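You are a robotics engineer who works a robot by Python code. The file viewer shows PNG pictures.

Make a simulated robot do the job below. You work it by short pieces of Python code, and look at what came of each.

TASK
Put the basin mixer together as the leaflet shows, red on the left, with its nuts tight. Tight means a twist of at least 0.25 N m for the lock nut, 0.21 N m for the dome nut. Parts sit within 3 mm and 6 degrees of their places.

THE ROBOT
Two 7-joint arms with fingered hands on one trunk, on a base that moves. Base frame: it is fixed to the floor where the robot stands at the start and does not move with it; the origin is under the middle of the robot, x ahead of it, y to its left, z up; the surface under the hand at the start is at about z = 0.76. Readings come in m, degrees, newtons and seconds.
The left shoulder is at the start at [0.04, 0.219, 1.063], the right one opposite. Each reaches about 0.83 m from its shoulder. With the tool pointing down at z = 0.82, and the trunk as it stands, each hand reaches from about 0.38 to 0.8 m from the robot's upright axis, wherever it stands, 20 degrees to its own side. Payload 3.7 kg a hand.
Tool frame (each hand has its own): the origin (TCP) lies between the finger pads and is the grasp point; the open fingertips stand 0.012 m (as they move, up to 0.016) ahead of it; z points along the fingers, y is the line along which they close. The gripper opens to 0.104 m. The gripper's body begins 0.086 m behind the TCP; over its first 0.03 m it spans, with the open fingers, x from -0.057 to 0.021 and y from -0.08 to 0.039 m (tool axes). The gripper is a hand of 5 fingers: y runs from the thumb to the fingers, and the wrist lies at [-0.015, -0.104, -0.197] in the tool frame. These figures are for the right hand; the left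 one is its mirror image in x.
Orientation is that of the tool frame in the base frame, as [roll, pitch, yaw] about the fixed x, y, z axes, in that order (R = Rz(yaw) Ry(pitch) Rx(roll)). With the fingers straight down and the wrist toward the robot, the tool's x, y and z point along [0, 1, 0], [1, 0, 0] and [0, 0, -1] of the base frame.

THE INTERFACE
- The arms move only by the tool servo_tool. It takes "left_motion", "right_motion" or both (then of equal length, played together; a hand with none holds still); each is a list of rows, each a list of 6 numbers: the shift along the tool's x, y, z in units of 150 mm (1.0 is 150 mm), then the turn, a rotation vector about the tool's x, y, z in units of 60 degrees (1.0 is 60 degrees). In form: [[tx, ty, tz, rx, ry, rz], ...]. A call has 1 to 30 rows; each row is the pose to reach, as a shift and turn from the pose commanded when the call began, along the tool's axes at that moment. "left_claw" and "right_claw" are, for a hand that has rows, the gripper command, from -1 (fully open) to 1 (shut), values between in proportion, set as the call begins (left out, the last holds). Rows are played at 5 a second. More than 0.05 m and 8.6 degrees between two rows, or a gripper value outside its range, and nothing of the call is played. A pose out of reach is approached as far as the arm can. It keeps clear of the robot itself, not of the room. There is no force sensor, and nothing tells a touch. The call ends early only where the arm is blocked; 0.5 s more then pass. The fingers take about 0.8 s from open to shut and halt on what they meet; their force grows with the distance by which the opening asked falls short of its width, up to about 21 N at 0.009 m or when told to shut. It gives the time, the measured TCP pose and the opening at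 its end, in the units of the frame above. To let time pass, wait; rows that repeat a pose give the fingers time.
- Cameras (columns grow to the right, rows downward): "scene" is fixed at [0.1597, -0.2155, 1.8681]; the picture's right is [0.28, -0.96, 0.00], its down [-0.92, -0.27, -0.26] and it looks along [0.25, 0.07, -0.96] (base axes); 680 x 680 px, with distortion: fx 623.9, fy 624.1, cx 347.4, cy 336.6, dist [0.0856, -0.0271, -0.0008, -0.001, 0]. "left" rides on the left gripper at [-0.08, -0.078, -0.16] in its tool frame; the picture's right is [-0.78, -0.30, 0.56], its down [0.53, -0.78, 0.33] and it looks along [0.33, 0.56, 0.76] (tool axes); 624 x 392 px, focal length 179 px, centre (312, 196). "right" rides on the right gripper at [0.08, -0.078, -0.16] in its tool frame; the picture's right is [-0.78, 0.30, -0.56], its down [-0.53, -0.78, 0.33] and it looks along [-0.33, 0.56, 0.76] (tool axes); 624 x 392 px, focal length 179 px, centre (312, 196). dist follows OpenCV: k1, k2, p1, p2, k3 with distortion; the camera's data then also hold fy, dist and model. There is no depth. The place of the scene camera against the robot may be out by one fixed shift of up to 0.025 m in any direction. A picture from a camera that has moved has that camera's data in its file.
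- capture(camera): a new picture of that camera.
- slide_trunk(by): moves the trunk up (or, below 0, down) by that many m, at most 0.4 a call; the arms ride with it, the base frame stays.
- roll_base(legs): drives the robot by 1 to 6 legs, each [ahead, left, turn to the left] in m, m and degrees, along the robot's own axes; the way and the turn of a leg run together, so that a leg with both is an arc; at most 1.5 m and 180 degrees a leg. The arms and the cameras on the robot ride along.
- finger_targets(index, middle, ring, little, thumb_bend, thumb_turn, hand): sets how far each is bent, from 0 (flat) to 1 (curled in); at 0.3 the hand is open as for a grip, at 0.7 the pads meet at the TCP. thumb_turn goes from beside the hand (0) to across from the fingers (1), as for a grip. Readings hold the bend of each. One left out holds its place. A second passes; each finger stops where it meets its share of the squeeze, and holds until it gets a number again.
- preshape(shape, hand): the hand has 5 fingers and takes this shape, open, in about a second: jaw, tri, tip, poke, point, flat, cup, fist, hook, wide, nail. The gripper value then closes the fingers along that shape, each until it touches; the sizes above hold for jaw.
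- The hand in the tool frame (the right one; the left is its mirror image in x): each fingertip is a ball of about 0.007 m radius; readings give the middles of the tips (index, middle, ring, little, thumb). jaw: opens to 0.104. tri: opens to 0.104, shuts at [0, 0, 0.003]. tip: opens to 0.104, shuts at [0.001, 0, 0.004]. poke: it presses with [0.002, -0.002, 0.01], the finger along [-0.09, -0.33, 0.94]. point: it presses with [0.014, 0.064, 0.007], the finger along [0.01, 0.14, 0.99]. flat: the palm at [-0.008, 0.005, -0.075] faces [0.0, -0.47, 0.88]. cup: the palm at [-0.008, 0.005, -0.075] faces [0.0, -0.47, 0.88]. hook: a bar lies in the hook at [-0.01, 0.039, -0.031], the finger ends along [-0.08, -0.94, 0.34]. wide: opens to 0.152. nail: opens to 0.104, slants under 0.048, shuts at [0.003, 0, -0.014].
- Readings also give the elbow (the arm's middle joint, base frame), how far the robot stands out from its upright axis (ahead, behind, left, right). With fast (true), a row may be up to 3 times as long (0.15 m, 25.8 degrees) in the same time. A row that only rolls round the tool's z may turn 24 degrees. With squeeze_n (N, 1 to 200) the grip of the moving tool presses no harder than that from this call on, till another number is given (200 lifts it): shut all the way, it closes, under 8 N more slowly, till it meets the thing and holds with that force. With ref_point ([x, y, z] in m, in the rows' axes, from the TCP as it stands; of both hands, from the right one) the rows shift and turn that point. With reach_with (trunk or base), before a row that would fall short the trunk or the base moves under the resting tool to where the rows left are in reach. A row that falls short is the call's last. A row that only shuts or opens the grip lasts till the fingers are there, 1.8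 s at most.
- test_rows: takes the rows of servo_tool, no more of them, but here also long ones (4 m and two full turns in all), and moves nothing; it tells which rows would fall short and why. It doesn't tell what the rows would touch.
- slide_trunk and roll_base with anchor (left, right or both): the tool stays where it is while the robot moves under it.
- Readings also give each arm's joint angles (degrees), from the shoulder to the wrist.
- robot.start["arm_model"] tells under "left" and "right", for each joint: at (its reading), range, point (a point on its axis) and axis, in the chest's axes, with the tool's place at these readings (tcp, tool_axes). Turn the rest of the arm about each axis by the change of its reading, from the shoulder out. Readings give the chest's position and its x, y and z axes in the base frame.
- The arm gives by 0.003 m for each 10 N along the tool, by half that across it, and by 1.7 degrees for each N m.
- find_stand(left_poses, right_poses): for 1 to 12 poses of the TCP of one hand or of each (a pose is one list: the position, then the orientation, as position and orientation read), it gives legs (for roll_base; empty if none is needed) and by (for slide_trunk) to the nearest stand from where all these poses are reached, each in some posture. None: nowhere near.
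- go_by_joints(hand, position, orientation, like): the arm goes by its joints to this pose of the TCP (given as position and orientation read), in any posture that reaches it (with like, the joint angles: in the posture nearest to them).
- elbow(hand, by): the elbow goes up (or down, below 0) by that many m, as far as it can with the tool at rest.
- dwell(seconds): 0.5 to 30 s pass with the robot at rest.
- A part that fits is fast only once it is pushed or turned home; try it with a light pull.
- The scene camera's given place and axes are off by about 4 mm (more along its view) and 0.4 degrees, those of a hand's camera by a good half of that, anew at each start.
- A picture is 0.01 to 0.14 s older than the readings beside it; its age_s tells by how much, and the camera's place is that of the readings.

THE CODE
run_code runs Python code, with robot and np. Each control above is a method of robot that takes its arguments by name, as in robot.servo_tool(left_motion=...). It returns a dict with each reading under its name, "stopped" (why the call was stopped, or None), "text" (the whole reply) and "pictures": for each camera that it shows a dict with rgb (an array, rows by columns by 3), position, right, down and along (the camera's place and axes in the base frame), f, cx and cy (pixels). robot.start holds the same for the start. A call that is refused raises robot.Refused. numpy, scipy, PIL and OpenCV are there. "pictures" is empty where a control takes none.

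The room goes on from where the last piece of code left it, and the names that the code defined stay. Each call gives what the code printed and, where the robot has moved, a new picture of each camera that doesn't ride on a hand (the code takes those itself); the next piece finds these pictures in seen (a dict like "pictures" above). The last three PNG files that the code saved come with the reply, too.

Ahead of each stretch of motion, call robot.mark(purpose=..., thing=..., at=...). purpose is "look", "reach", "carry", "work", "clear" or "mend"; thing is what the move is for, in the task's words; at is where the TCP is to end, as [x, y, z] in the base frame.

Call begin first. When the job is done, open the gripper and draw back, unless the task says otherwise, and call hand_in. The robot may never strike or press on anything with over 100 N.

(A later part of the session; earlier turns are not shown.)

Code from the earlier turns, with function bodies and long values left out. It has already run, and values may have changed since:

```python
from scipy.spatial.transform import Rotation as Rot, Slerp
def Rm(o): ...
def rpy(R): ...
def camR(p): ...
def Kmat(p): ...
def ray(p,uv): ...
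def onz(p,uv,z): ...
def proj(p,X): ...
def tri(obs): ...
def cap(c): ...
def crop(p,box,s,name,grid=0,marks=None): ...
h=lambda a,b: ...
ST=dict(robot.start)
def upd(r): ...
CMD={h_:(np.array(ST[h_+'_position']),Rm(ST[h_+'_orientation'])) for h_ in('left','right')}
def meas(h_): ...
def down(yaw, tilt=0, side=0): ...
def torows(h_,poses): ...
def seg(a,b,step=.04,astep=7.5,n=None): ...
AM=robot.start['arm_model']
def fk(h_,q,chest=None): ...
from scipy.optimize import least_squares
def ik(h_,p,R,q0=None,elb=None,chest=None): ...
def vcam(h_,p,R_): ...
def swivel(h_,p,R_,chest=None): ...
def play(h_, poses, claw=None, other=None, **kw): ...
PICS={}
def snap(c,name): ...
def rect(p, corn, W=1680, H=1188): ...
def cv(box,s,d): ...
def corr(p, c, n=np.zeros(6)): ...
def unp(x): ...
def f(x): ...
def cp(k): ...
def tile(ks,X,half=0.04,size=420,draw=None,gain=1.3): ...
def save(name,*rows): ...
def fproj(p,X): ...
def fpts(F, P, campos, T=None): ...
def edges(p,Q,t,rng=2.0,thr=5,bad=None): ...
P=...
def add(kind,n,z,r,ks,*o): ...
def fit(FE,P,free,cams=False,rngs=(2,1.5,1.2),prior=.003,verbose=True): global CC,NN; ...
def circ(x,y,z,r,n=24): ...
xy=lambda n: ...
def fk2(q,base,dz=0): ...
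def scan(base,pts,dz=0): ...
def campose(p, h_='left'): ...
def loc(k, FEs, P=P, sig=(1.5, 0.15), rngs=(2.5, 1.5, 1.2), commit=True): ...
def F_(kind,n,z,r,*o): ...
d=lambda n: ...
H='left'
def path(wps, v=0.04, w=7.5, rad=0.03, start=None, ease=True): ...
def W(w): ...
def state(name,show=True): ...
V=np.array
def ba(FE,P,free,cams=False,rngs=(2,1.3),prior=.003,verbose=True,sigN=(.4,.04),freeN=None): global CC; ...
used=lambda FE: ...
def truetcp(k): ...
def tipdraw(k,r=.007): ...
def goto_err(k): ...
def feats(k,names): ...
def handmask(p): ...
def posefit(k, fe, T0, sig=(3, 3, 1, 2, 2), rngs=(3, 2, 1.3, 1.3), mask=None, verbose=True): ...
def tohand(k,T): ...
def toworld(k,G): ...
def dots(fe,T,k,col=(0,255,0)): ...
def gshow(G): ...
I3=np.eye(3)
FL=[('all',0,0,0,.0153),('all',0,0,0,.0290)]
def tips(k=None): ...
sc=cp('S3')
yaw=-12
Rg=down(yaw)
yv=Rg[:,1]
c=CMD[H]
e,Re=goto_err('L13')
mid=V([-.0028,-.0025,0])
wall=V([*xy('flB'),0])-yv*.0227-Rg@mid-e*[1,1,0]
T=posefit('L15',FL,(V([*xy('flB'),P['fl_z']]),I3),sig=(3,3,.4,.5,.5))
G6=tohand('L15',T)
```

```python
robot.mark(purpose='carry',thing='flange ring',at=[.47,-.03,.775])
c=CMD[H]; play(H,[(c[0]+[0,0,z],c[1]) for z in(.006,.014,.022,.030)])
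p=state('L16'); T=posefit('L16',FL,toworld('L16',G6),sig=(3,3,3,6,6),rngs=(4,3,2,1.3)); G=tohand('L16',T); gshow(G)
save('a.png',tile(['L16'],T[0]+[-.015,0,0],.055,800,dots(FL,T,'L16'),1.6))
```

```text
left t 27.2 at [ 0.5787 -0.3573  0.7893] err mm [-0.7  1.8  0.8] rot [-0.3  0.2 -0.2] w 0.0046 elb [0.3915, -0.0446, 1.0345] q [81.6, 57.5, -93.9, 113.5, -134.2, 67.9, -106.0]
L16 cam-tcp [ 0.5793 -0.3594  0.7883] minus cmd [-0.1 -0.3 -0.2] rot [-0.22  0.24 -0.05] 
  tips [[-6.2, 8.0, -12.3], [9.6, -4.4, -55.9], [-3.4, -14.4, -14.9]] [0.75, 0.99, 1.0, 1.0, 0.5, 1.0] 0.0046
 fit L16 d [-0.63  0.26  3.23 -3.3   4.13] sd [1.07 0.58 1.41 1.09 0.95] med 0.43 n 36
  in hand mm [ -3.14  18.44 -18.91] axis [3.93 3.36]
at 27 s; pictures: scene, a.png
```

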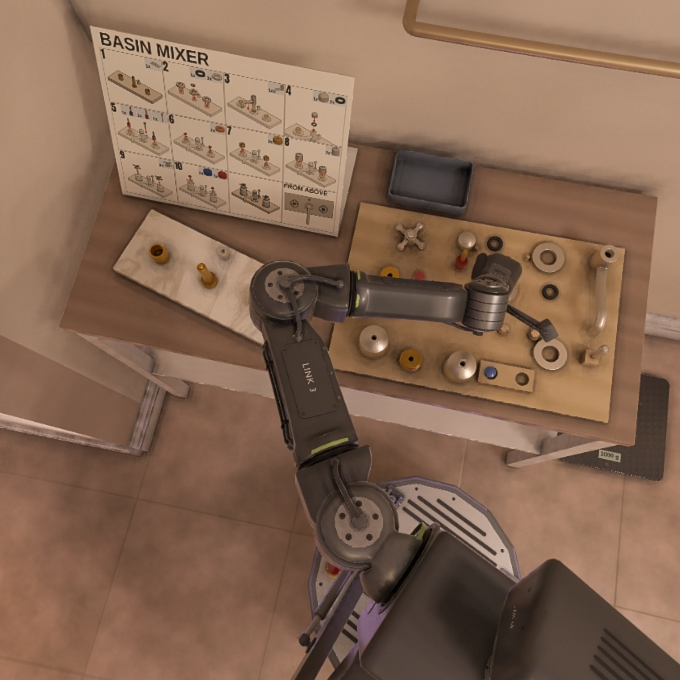

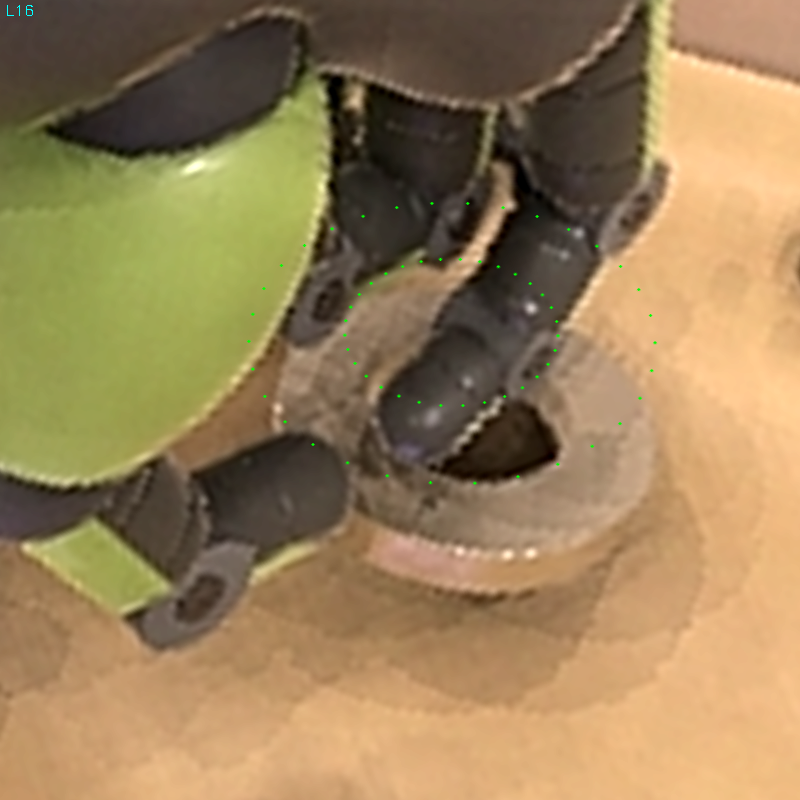

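```python
loc('L16',feats('L16',['flA','flC','oB','spout']),sig=(.8,.06))
xv=Rg[:,0]
for tilt in(20,30):
    R0_=Rot.from_rotvec(xv*np.radians(tilt)).as_matrix()
    cz=.768+.03*np.sin(np.radians(tilt))+.0075*np.cos(np.radians(tilt))
    T=posefit('L16',FL,(V([.601,-.366,cz]),R0_),sig=(5,5,5,10,10),rngs=(5,4,3,2,1.3)); print(T[0],np.degrees(T[1][:2,2]),np.degrees(np.arccos(T[1][2,2])))
    print('lowest',T[0][2]-.0075*T[1][2,2]-.03*np.hypot(*T[1][:2,2]))
save('a.png',tile(['L16'],T[0]+[-.015,0,0],.05,1100,dots(FL,T,'L16')+tipdraw('L16'),1.7))
Rr=snap('right','R16'); crop(Rr,(0,0,320,250),4,'b.png')
```

```text
L16 pose corr [ 1.79 -0.25  0.21 -0.01 -0.01 -0.04] rms 0.88
 fit L16 d [ 2.14 -2.02 -4.13 -1.01 -2.15] sd [1.14 0.53 1.64 1.06 1.05] med 0.56 n 51
[ 0.6031 -0.368   0.7812] [17.1328 -3.1172] 17.69399827548028
lowest 0.7649156884702243
 fit L16 d [ -4.78  -3.37   4.3    8.33 -10.12] sd [0.83 0.43 1.21 0.98 0.82] med 0.55 n 55
[ 0.5962 -0.3694  0.7938] [ 18.9712 -13.4046] 23.917667400474787
lowest 0.7747796957873138
at 27 s; pictures: a.png, b.png
```

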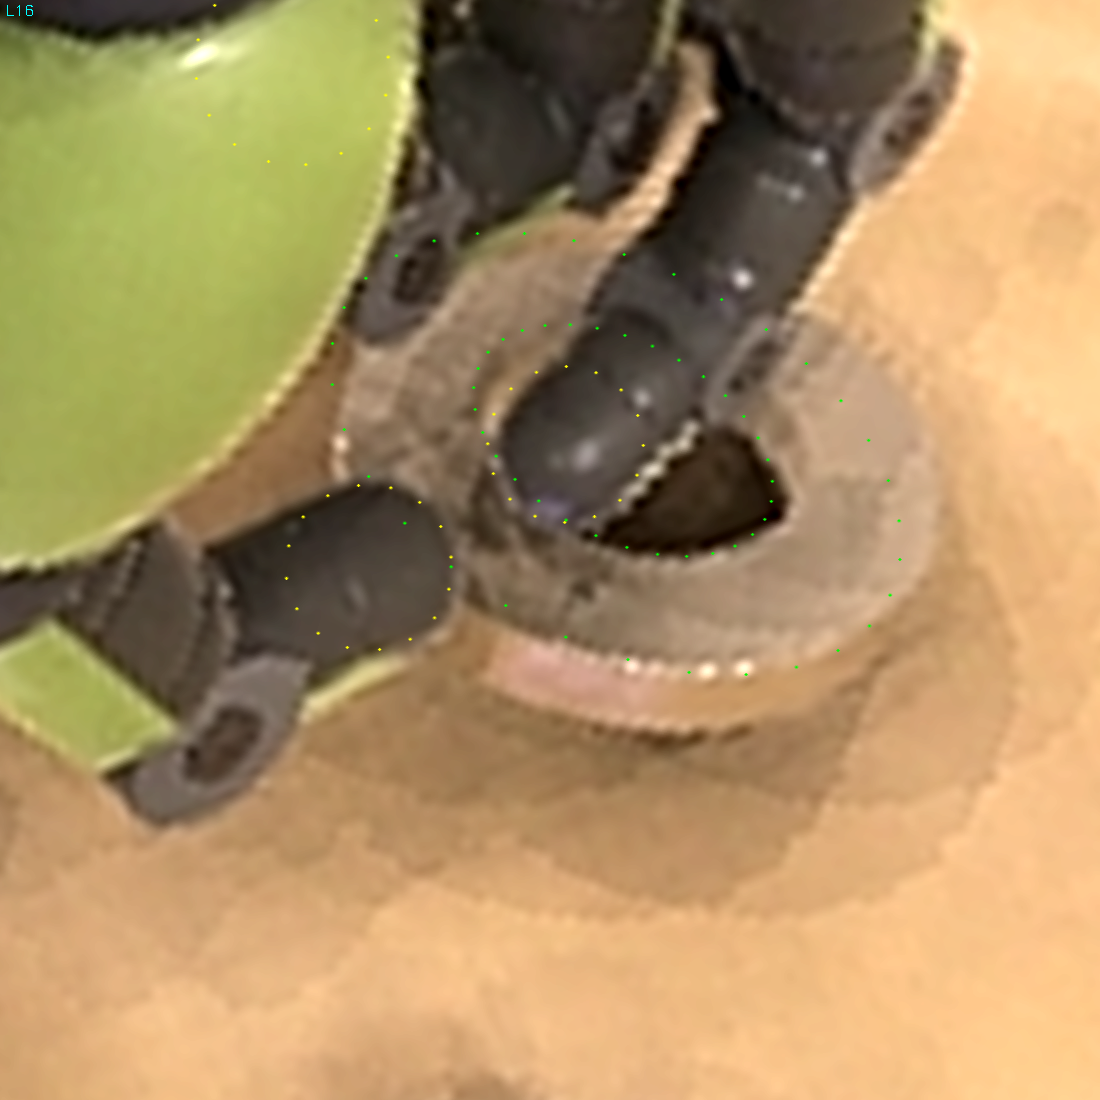

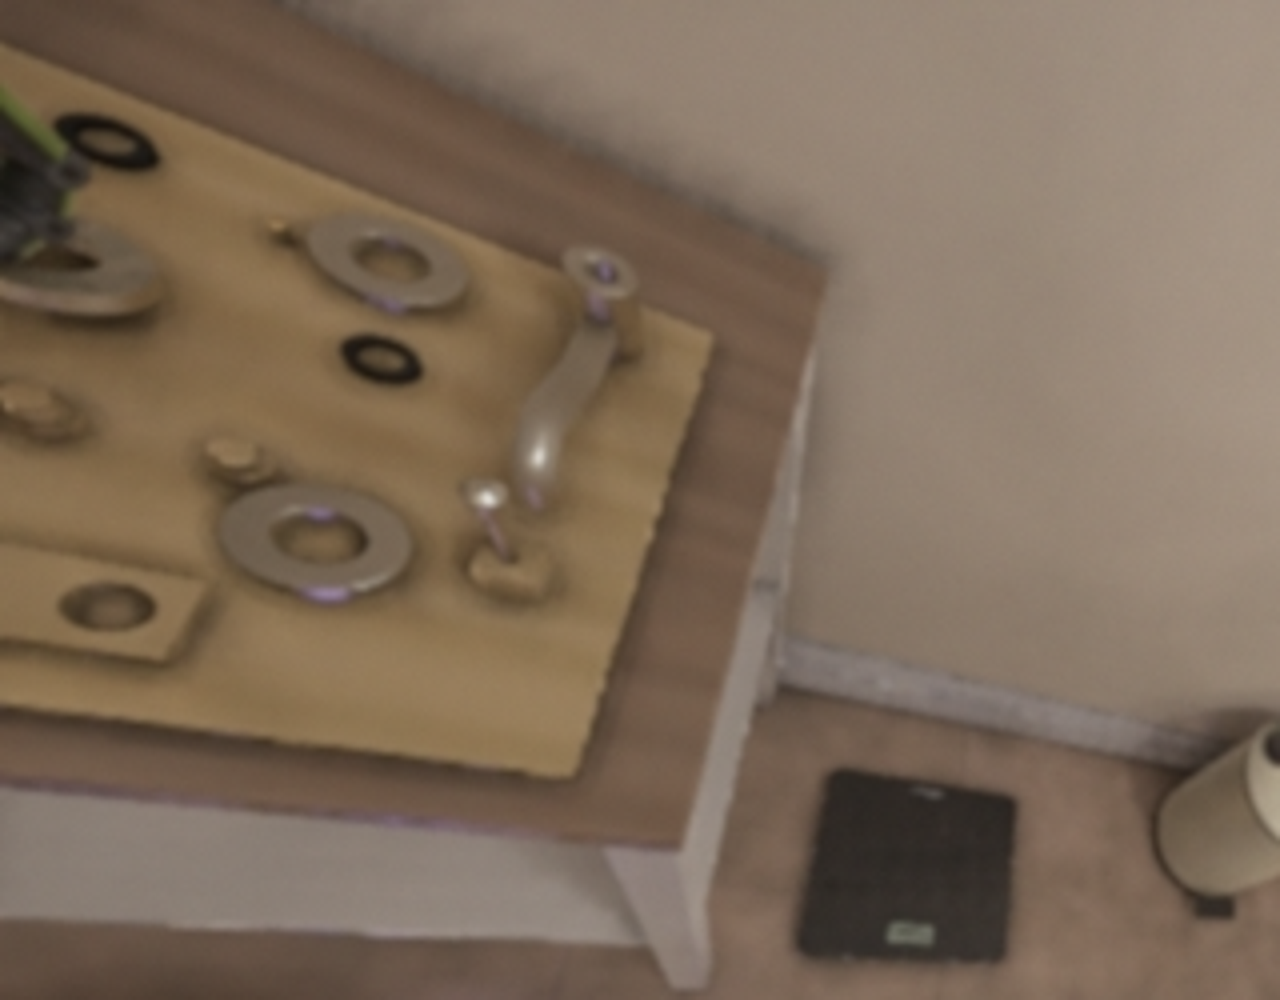

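```python
def tile2uv(k,X,half,size,pts):
    p=cp(k); d=np.array(X)-p['position']; a=d/np.linalg.norm(d); up=np.array([0,0,1.]) if abs(a[2])<.97 else np.array([1.,0,0])
    rt=np.cross(a,up);rt/=np.linalg.norm(rt);dn=np.cross(a,rt); g=(np.array(pts,float)-(size-1)/2)/(size/2)*half
    return fproj(p,np.array(X)+g[:,:1]*rt+g[:,1:]*dn)
def ptfit(obs,T0,sig=(5,5,5,15,15)):
    # obs: list of (k, uv array, r, z)
    sig=np.array(sig,float); Tx=lambda x:(T0[0]+x[:3]/1000,Rot.from_rotvec(np.radians([x[3],x[4],0])).as_matrix()@T0[1])
    def f(x):
        T=Tx(x); r=[]
        for k,uv,rad,z in obs:
            p=cp(k); c=T[0]+T[1][:,2]*z
            for u in uv:
                o,v=ray(p,u); X=o+v*((c-o)@T[1][:,2])/(v@T[1][:,2]); r.append((np.linalg.norm(X-c)-rad)*1000/.4)
        return np.r_[r,x/sig]
    s=least_squares(f,np.zeros(5)); print('ptfit rms',np.sqrt(np.mean(s.fun**2)).round(2)); return Tx(s.x)
Xc=T[0]+[-.015,0,0]
uo=tile2uv('L16',Xc,.05,1100,[(340,440),(940,490),(900,590),(800,655),(700,670),(600,655),(500,620),(560,220),(830,325),(900,385)])
ui=tile2uv('L16',Xc,.05,1100,[(795,500),(740,547),(670,558),(600,545),(485,410),(770,420)])
T=ptfit([('L16',uo,.0293,0),('L16',ui,.0156,0)],T)
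print(T[0],np.degrees(T[1][:2,2]),np.degrees(np.arccos(T[1][2,2])),'lowest',T[0][2]-.0075*T[1][2,2]-.03*np.hypot(*T[1][:2,2]))
pp,R_=truetcp('L16')
for t_ in tips('L16')[[0,4]]:
    q=T[1].T@(pp+R_@t_-T[0]); print('tip radial,height',np.hypot(*q[:2])*1000,q[2]*1000)
save('a.png',tile(['L16'],Xc,.05,800,dots(FL,T,'L16'),1.7))
```

```text
ptfit rms 1.55
[ 0.5981 -0.37    0.793 ] [12.1133 -7.8379] 14.58489420794532 lowest 0.7782311447458515
tip radial,height 12.205821142894456 4.9694680797108015
tip radial,height 34.72817188200392 2.0144782604520253
at 27 s; pictures: a.png
```

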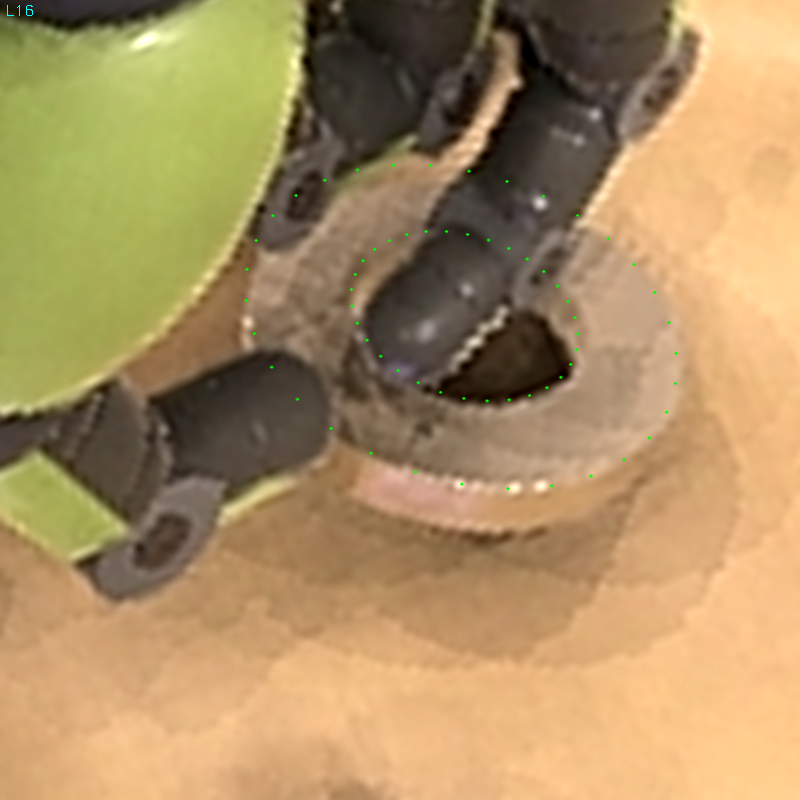

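```python
loc('R16',feats('R16',['flA','flC','oB','oA']),sig=(1.5,.15))
T2=(V([.603,-.368,.785]),Rot.from_rotvec(xv*np.radians(20)).as_matrix())
save('a.png',tile(['R16'],T[0],.06,900,dots(FL,T,'R16')+dots(FL,T2,'R16',(255,0,0)),1.7))
```

```text
R16 pose corr [-0.41 -0.2   0.01 -0.01  0.03  0.  ] rms 0.84
at 27 s; pictures: a.png
```

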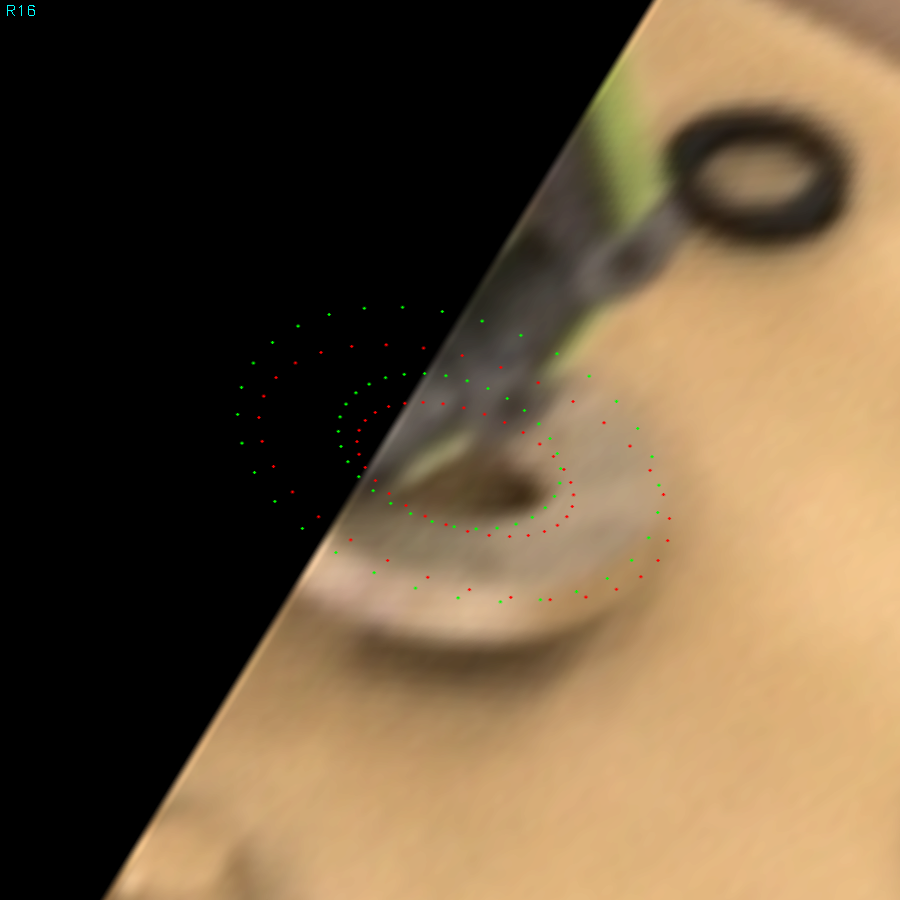

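```python
L3c=cp('L3');S3c=cp('S3');R2c=cp('R2');R16c=cp('R16')
u=lambda x,y,s,b=(0,0):(b[0]+x/s-.5,b[1]+y/s-.5)
print(tri([(L3c,u(1168,856,2.5)),(S3c,(535,369)),(R2c,u(966,983,5.5,(90,60))),(R16c,u(210,580,4))]))
print(tri([(L3c,u(1247,955,2.5)),(S3c,(532,391.5)),(R2c,u(932,1060,5.5,(90,60))),(R16c,u(165,657,4))]))
print(tri([(L3c,u(1025,932,2.5)),(S3c,(480.5,359)),(R2c,u(772,905,5.5,(90,60)))]))
print(tri([(L3c,u(1172,920,2.5)),(S3c,(522.5,378.5)),(R2c,u(911,1005,5.5,(90,60))),(R16c,u(107,607,4))]))
save('a.png',tile(['L3','S3','R16'],[.445,-.42,.775],.07,560))
crop(PICS['L16'],(300,150,624,392),4,'b.png',20)
```

```text
(array([ 0.4701, -0.4633,  0.7763]), [0.7, 0.8, 1.3, 0.2])
(array([ 0.4299, -0.4661,  0.7765]), [0.8, 0.8, 1.2, 0.9])
(array([ 0.4609, -0.3682,  0.7747]), [0.3, 1.3, 1.2])
(array([ 0.4475, -0.4451,  0.7767]), [0.2, 1.2, 0.9, 0.8])
at 27 s; pictures: a.png, b.png
```

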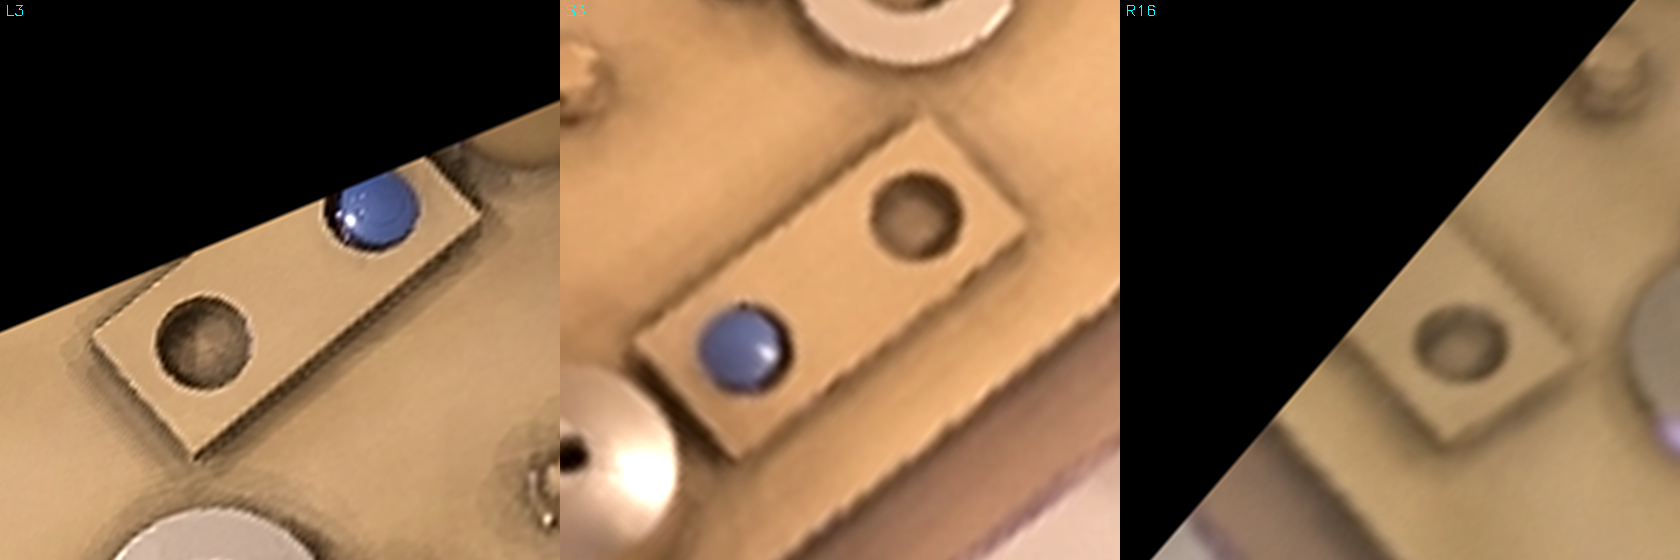

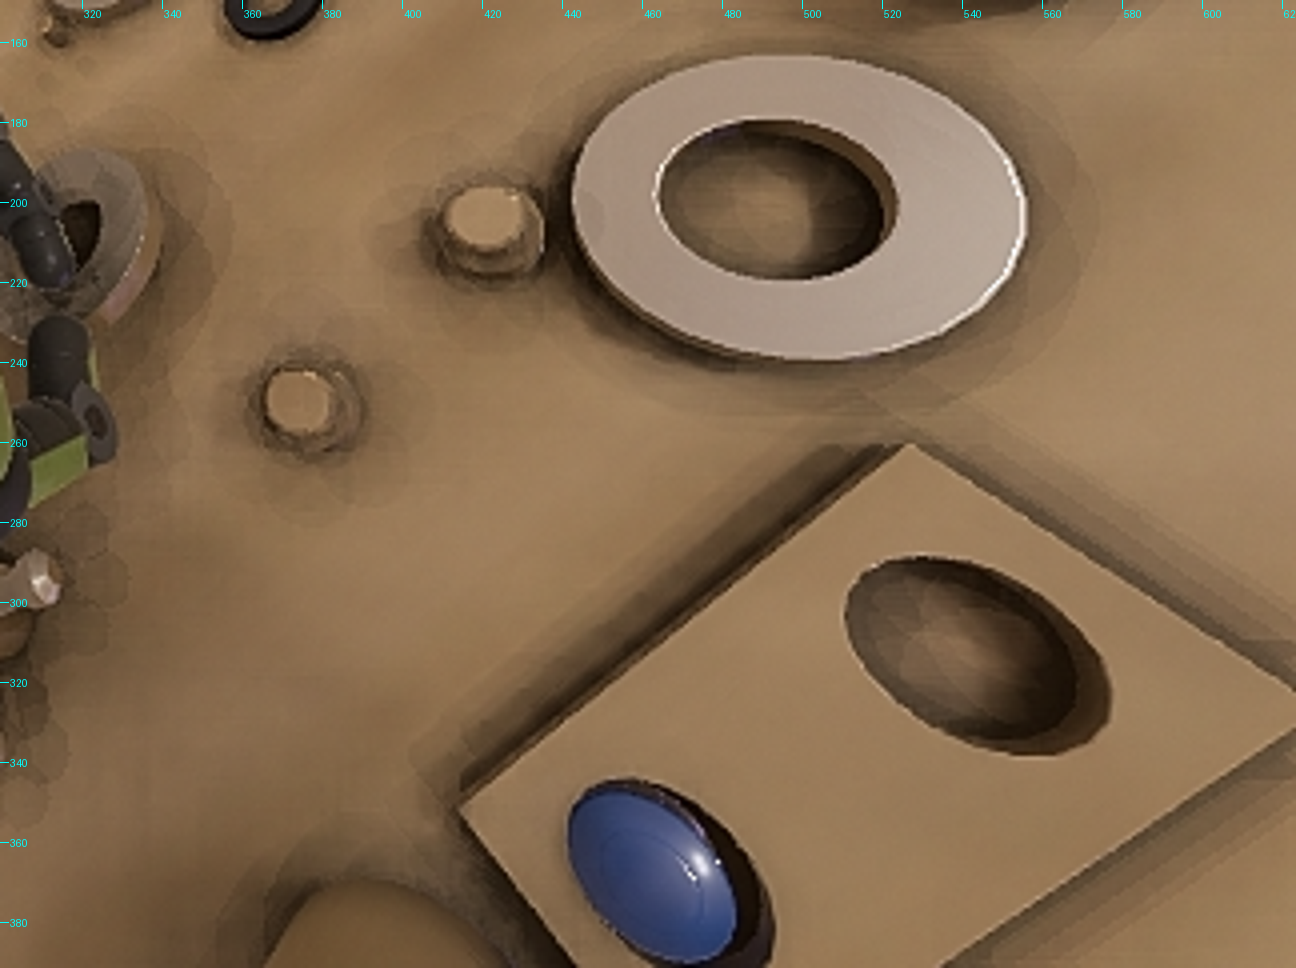

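```python
G=tohand('L16',(T[0]+[-.001,0,.001],T[1])); gshow(G)
BLK=V([.4475,-.443,.7765])
Rb=down(-5,8); e=V([.001,-.0005,0])
tg=BLK+[0,0,.0075+.012]-Rb@G[0]-e
c=CMD[H]
ps=path([(c[0]+[0,0,.022],c[1]),(V([tg[0],tg[1],.808]),Rb),(tg,Rb)],v=.02,rad=.015)
print(tg,len(ps),robot.test_rows(left_motion=torows(H,ps))['text'])
robot.mark(purpose='carry',thing='flange ring',at=list(tg))
play(H,ps)
p=state('L17'); loc('L17',feats('L17',['flA','flC','oB','spout']),sig=(.8,.06))
T=posefit('L17',FL,toworld('L17',G),sig=(2,2,2,4,4)); print(T[0],np.degrees(T[1][:2,2]))
save('a.png',tile(['L17'],T[0]+[-.01,0,-.01],.07,900,dots(FL,T,'L17')+[(circ(*BLK,.012),(255,0,0))],1.7))
```

```text
in hand mm [-6.76 17.69 -5.57] axis [-5.39 13.32]
[ 0.4304 -0.4343  0.788 ] 12 every row is in reach
left fingertips at the last pose, as now bent (base frame): [[0.436, -0.441, 0.803], [0.419, -0.424, 0.844], [0.417, -0.408, 0.851], [0.417, -0.397, 0.856], [0.414, -0.436, 0.802]]
left t 30.3 at [ 0.4309 -0.4351  0.7897] err mm [ 0.5 -0.8  1.7] rot [-0.3 -0.2  0. ] w 0.0029 elb [0.4411, -0.1548, 1.0317] q [84.3, 35.2, -107.5, 136.1, -148.3, 101.0, -62.0]
L17 cam-tcp [ 0.4314 -0.4365  0.7875] minus cmd [ 1.  -2.2 -0.5] rot [-0.31  0.01 -0.02] 
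  tips [[-7.3, 6.7, -11.7], [9.6, -1.9, -59.2], [-3.5, -15.5, -14.2]] [0.75, 1.0, 1.0, 1.0, 0.5, 1.0] 0.0029
L17 pose corr [ 0.62  0.64  0.18 -0.01  0.    0.01] rms 0.74
 fit L17 d [-1.08  0.16  0.08  4.05  1.34] sd [0.78 0.45 0.91 0.85 0.88] med 0.36 n 47
[ 0.447  -0.4439  0.7958] [ 6.3193 -9.5357]
at 30 s; pictures: scene, a.png
```

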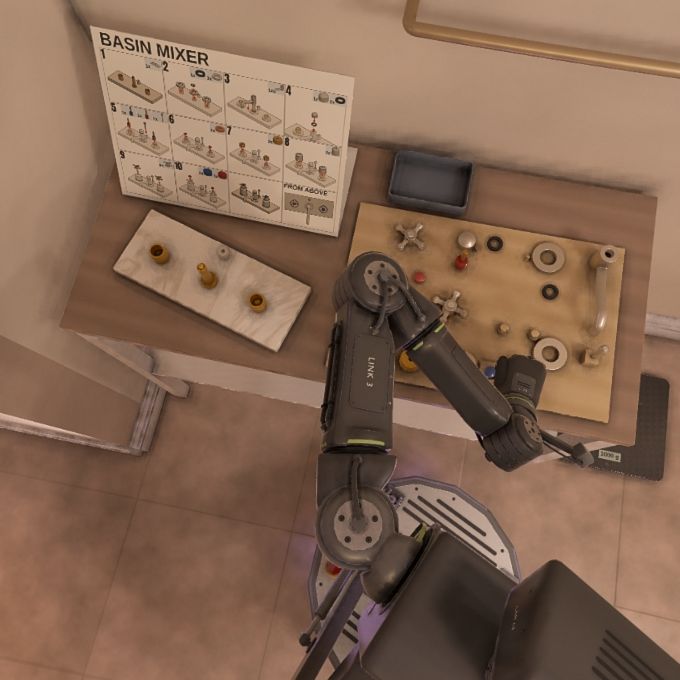

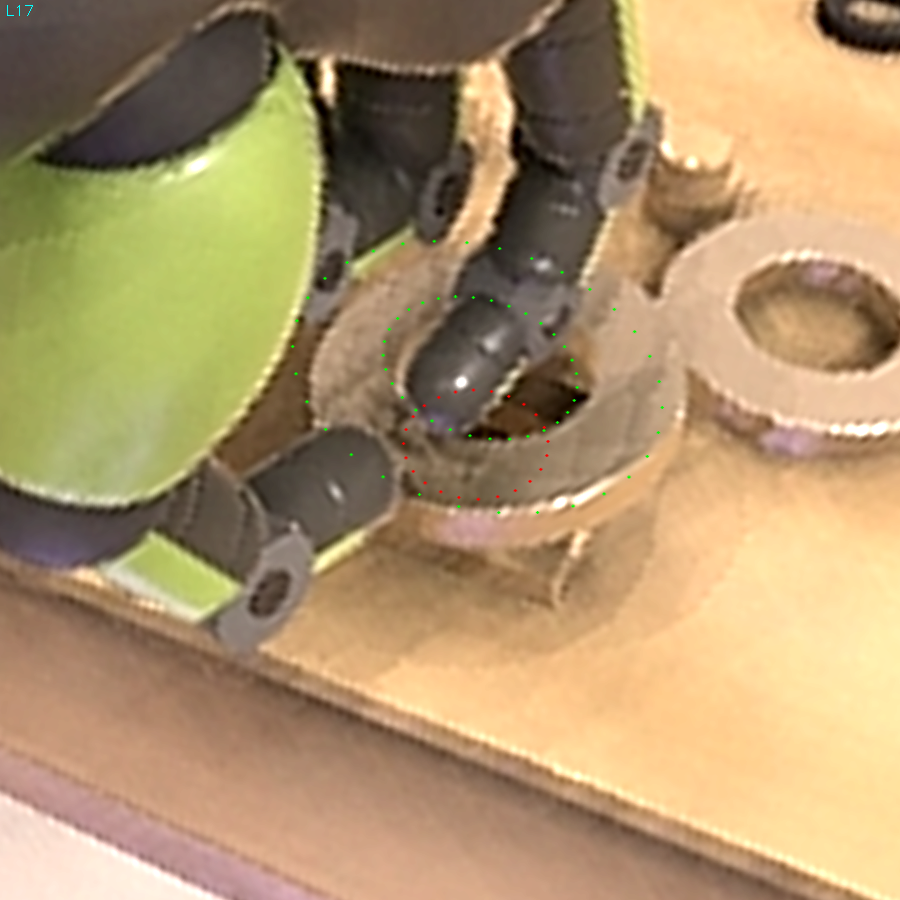

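```python
c=CMD[H]; play(H,path([(c[0]+[-.001,.003,-.015],c[1])],v=.006))
p=state('L18a')
robot.mark(purpose='clear',thing='flange ring',at=list(CMD[H][0]+[.01,0,.04]))
c=CMD[H]; play(H,[c],claw=W(.018),squeeze_n=200)
play(H,path([(c[0]+[0,0,.015],c[1]),(V([.447,-.442,.825]),down(-5))],v=.02,rad=.008))
p=state('L18'); loc('L18',feats('L18',['flA','flC','oB','spout']),sig=(.8,.06))
T=posefit('L18',FL,(BLK+[0,0,.0075],I3),sig=(4,4,1,1,1),rngs=(4,3,2,1.3)); print(T[0],np.degrees(T[1][:2,2]))
save('a.png',tile(['L18a','L18'],T[0],.06,800,dots(FL,T,'L18'),1.6))
```

```text
left t 31.4 at [ 0.4295 -0.4316  0.7772] err mm [ 0.1 -0.3  4.2] rot [-0.4 -0.3  0.1] w 0.0035 elb [0.4437, -0.1627, 1.0378] q [85.8, 34.5, -112.3, 135.6, -149.7, 99.0, -58.7]
L18a cam-tcp [ 0.4302 -0.4329  0.7763] minus cmd [ 0.7 -1.6  3.3] rot [-0.35 -0.2   0.04] 
  tips [[-7.3, 6.7, -11.7], [9.6, -1.9, -59.2], [-3.5, -15.5, -14.2]] [0.75, 1.0, 1.0, 1.0, 0.5, 1.0] 0.0035
left t 32.7 at [ 0.4285 -0.431   0.775 ] err mm [-0.9  0.3  2. ] rot [-0.2 -0.1  0.1] w 0.0183 elb [0.4419, -0.1586, 1.034] q [85.6, 34.6, -112.5, 135.7, -150.0, 98.9, -58.7]
left t 34.3 at [ 0.4451 -0.4426  0.8278] err mm [-1.9 -0.6  2.8] rot [-0.3  0.1  0.1] w 0.018 elb [0.4388, -0.1469, 1.0768] q [93.1, 37.6, -102.2, 131.4, -130.0, 93.0, -69.3]
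L18 cam-tcp [ 0.4463 -0.4447  0.8251] minus cmd [-0.7 -2.7  0.1] rot [-0.39  0.13 -0.  ] 
  tips [[-3.4, 15.7, -12.7], [9.3, -3.9, -47.8], [-2.8, -17.2, -15.2]] [0.72, 0.93, 0.95, 0.96, 0.5, 1.0] 0.018
L18 pose corr [ 0.96  0.85  0.12  0.   -0.   -0.  ] rms 0.68
 fit L18 d [-0.35 -0.04 -0.05 -0.03  0.64] sd [0.35 0.28 0.77 0.78 0.71] med 0.24 n 59
[ 0.4471 -0.443   0.784 ] [0.6355 0.0328]
at 34 s; pictures: scene, a.png
```

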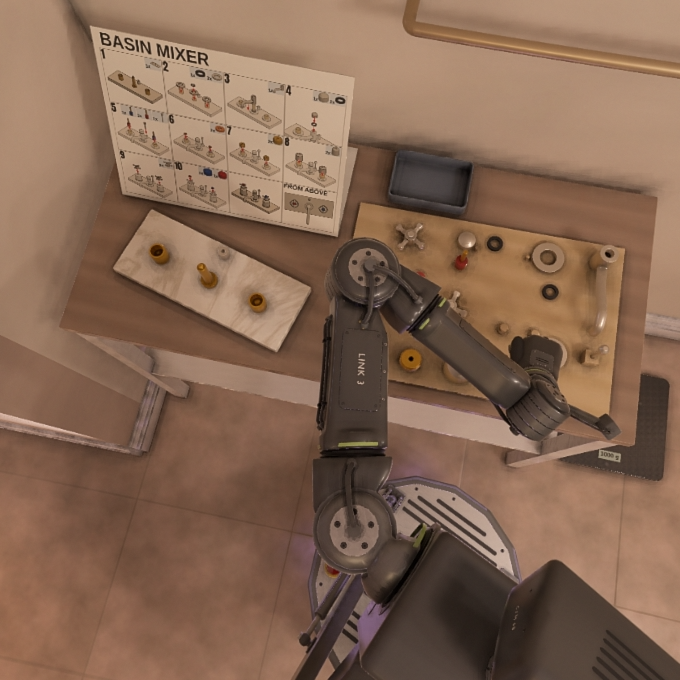

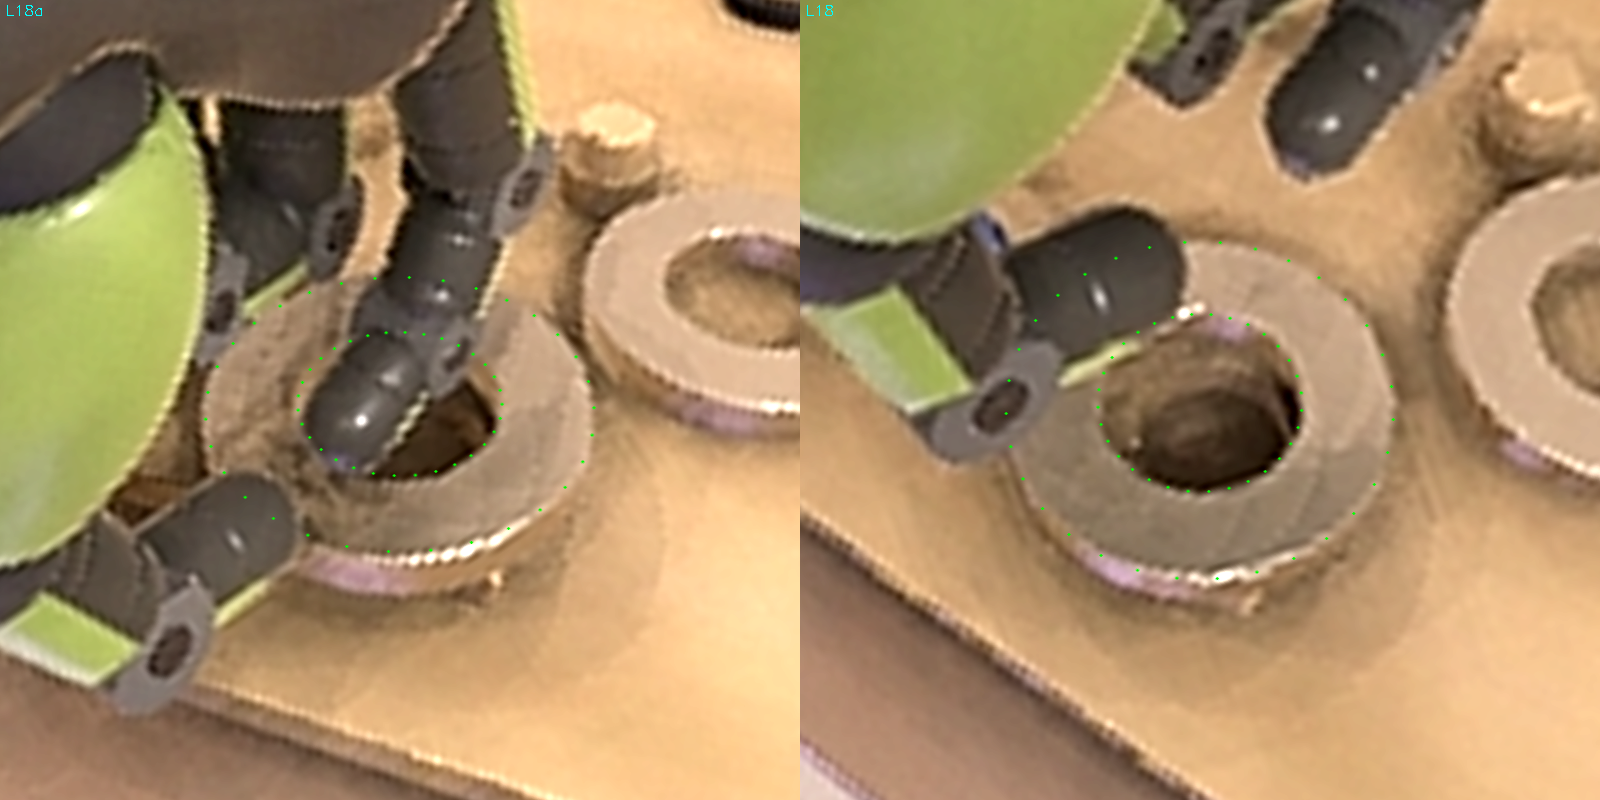

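```python
robot.mark(purpose='reach',thing='flange ring',at=[*T[0][:2],.7845])
upd(robot.preshape(shape='tri',hand='left'))
e,Re=goto_err('L18'); Tb=T
Rg=down(12,-1); tg=V([*T[0][:2],.7843])-Rg[:,1]*.0003-e*[1,1,0]
play(H,path([(tg+[0,0,.02],Re.T@Rg),(tg,Re.T@Rg)],v=.014,w=6),claw=W(.072))
play(H,[CMD[H]],claw=1,squeeze_n=10)
p=state('L19'); loc('L19',feats('L19',['flA','flC','oB','spout']),sig=(.8,.06))
T=posefit('L19',FL,Tb,sig=(3,3,.4,.5,.5)); G6=tohand('L19',T); gshow(G6)
robot.mark(purpose='carry',thing='flange ring',at=[*xy('vR'),.79])
c=CMD[H]; play(H,[(c[0]+[0,0,z],c[1]) for z in(.004,.012,.022)])
p=state('L20'); T=posefit('L20',FL,toworld('L20',G6),sig=(3,3,1,3,3)); G=tohand('L20',T); gshow(G)
save('a.png',tile(['L20'],T[0],.055,800,dots(FL,T,'L20'),1.6))
```

```text
left t 37.0 at [ 0.4468 -0.4427  0.7866] err mm [ 0.2 -1.5  2.3] rot [-0.3 -0.2 -0. ] w 0.0724 elb [0.446, -0.181, 1.045] q [86.9, 31.2, -103.8, 125.1, -130.1, 101.3, -53.2]
left t 38.3 at [ 0.4467 -0.4426  0.7867] err mm [ 0.1 -1.4  2.4] rot [-0.3 -0.2 -0.1] w 0.0517 elb [0.446, -0.181, 1.045] q [86.9, 31.2, -103.8, 125.1, -130.1, 101.3, -53.2]
L19 cam-tcp [ 0.4468 -0.4425  0.7858] minus cmd [ 0.3 -1.3  1.5] rot [-0.34 -0.16 -0.07] 
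  tips [[-8.6, 32.0, 4.6], [9.0, 32.4, 3.9], [-0.4, -34.8, 2.5]] [0.51, 0.51, 0.96, 0.97, 0.5, 1.0] 0.0517
L19 pose corr [ 0.57  0.05 -0.75 -0.01  0.02 -0.01] rms 0.75
 fit L19 d [-1.39  0.15 -0.14 -0.21  0.15] sd [0.2  0.23 0.37 0.41 0.43] med 0.3 n 51
  in hand mm [-0.02 -1.62  1.25] axis [0.06 0.09]
left t 39.4 at [ 0.4455 -0.4419  0.8081] err mm [-1.1 -0.7  1.8] rot [-0.3 -0.2 -0.1] w 0.0504 elb [0.4434, -0.1786, 1.0576] q [89.0, 31.6, -101.7, 126.2, -127.0, 102.7, -54.0]
L20 cam-tcp [ 0.4465 -0.4429  0.8062] minus cmd [-0.1 -1.7 -0.1] rot [-0.31 -0.15 -0.04] 
  tips [[-8.7, 30.4, 5.3], [9.0, 32.4, 3.9], [0.1, -34.1, 2.5]] [0.51, 0.51, 1.0, 1.0, 0.5, 1.0] 0.0504
 fit L20 d [ 0.9   0.44 -0.31 -0.22 -0.14] sd [0.29 0.4  0.72 0.85 0.93] med 0.34 n 55
  in hand mm [ 0.22 -0.64  1.56] axis [ 0.31 -0.  ]
at 39 s; pictures: scene, a.png
```

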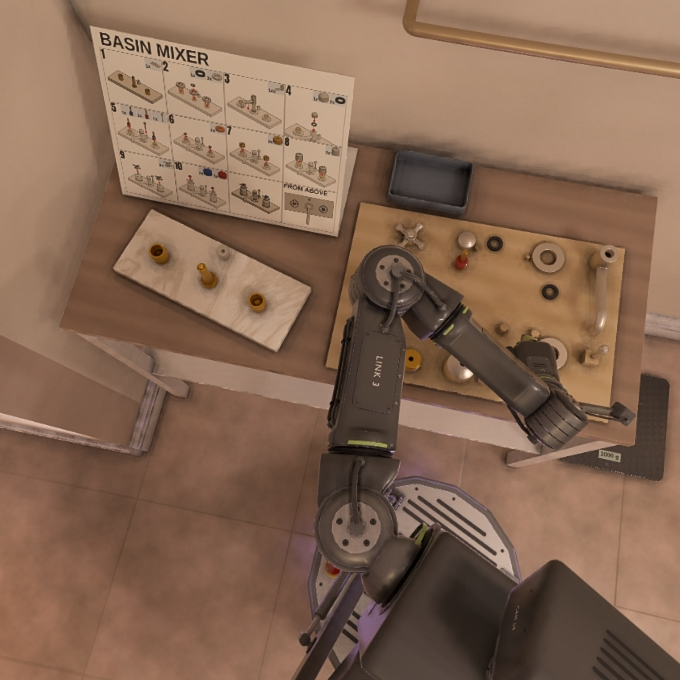

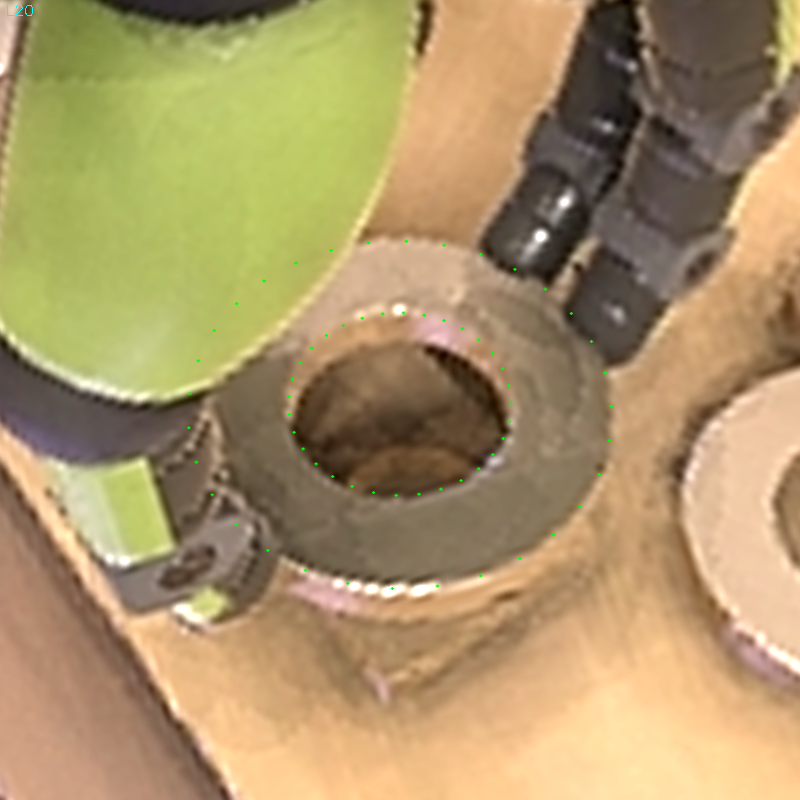

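```python
def simulate(ps,q=None):
    q=ST['left_joint angles'] if q is None else q; rg=np.array(AM[H]['range']); worst=99; ey=-9
    for p,R_ in ps:
        q,e_,el=ik(H,p,R_,q); m=np.min(np.minimum(q-rg[:,0],rg[:,1]-q)); worst=min(worst,m if e_<1 else -e_); ey=max(ey,el[1])
    print('sim: rows',len(ps),'margin',round(worst,1),'elbow ymax',round(ey,3),'end q',q.round(0),el); return q
c=CMD[H]
Rv=down(40,-1)
ps=path([(c[0]+[.02,0,.08],down(12,-1)),(V([.53,-.2,.905]),down(22,-1)),(V([*xy('vR'),.90]),Rv)],v=.042,rad=.08)
simulate(ps); print(robot.test_rows(left_motion=torows(H,ps))['text'])
```

```text
sim: rows 16 margin 10.8 elbow ymax 0.094 end q [ 103.  121.  -90.  126. -121.   87. -118.] [0.0923 0.091  1.0318]
every row is in reach
left fingertips at the last pose, as now bent (base frame): [[0.475, 0.056, 0.895], [0.464, 0.07, 0.895], [0.425, 0.058, 0.964], [0.418, 0.067, 0.969], [0.419, 0.021, 0.897]]
at 39 s; pictures: scene
```

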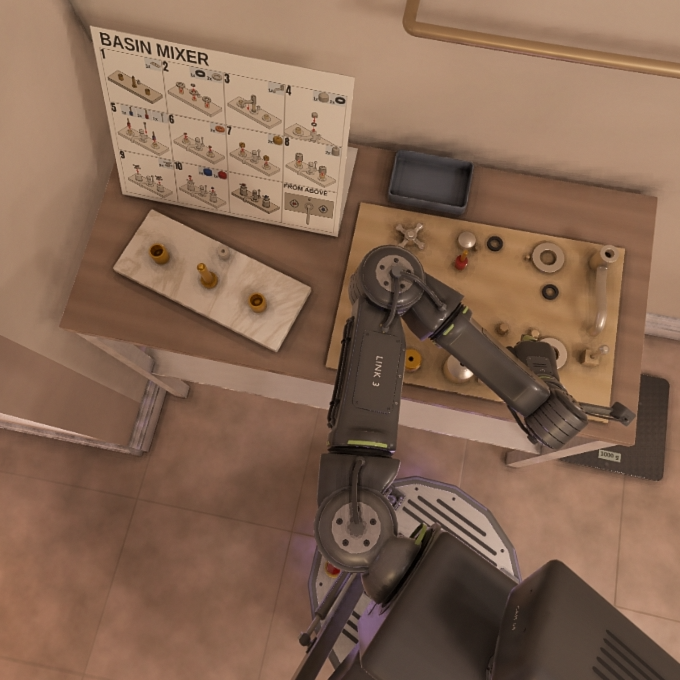

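```python
play(H,ps)
p=state('L21'); T=posefit('L21',FL,toworld('L21',G),sig=(2,2,.7,2,2)); G=tohand('L21',T); gshow(G)
dv=lambda n:[(circ(*xy(n),P['v_z'],P['v_ri']),(255,0,0))]
save('a.png',tile(['L21'],V([*xy('vR'),.85]),.075,1000,dots(FL,T,'L21')+dv('vR'),1.5)); crop(p,(180,0,624,392),3,'b.png')
```

```text
left t 43.6 at [0.446  0.0435 0.8986] err mm [-0.2  1.1 -1.4] rot [-0.2 -0.1 -0.3] w 0.0501 elb [0.0963, 0.0917, 1.0206] q [106.6, 120.9, -91.1, 125.8, -121.2, 88.5, -119.6]
L21 cam-tcp [0.4464 0.042  0.8971] minus cmd [ 0.2 -0.4 -2.9] rot [-0.19 -0.06 -0.17] 
  tips [[-8.7, 30.4, 5.3], [9.0, 32.4, 3.9], [0.1, -34.1, 2.5]] [0.52, 0.51, 1.0, 1.0, 0.5, 1.0] 0.0501
 fit L21 d [ 0.01 -0.24  0.23  1.02 -0.61] sd [0.13 0.37 0.56 0.67 1.03] med 0.36 n 52
  in hand mm [ 0.03 -0.79  1.33] axis [-0.08 -1.12]
at 44 s; pictures: scene, a.png, b.png
```

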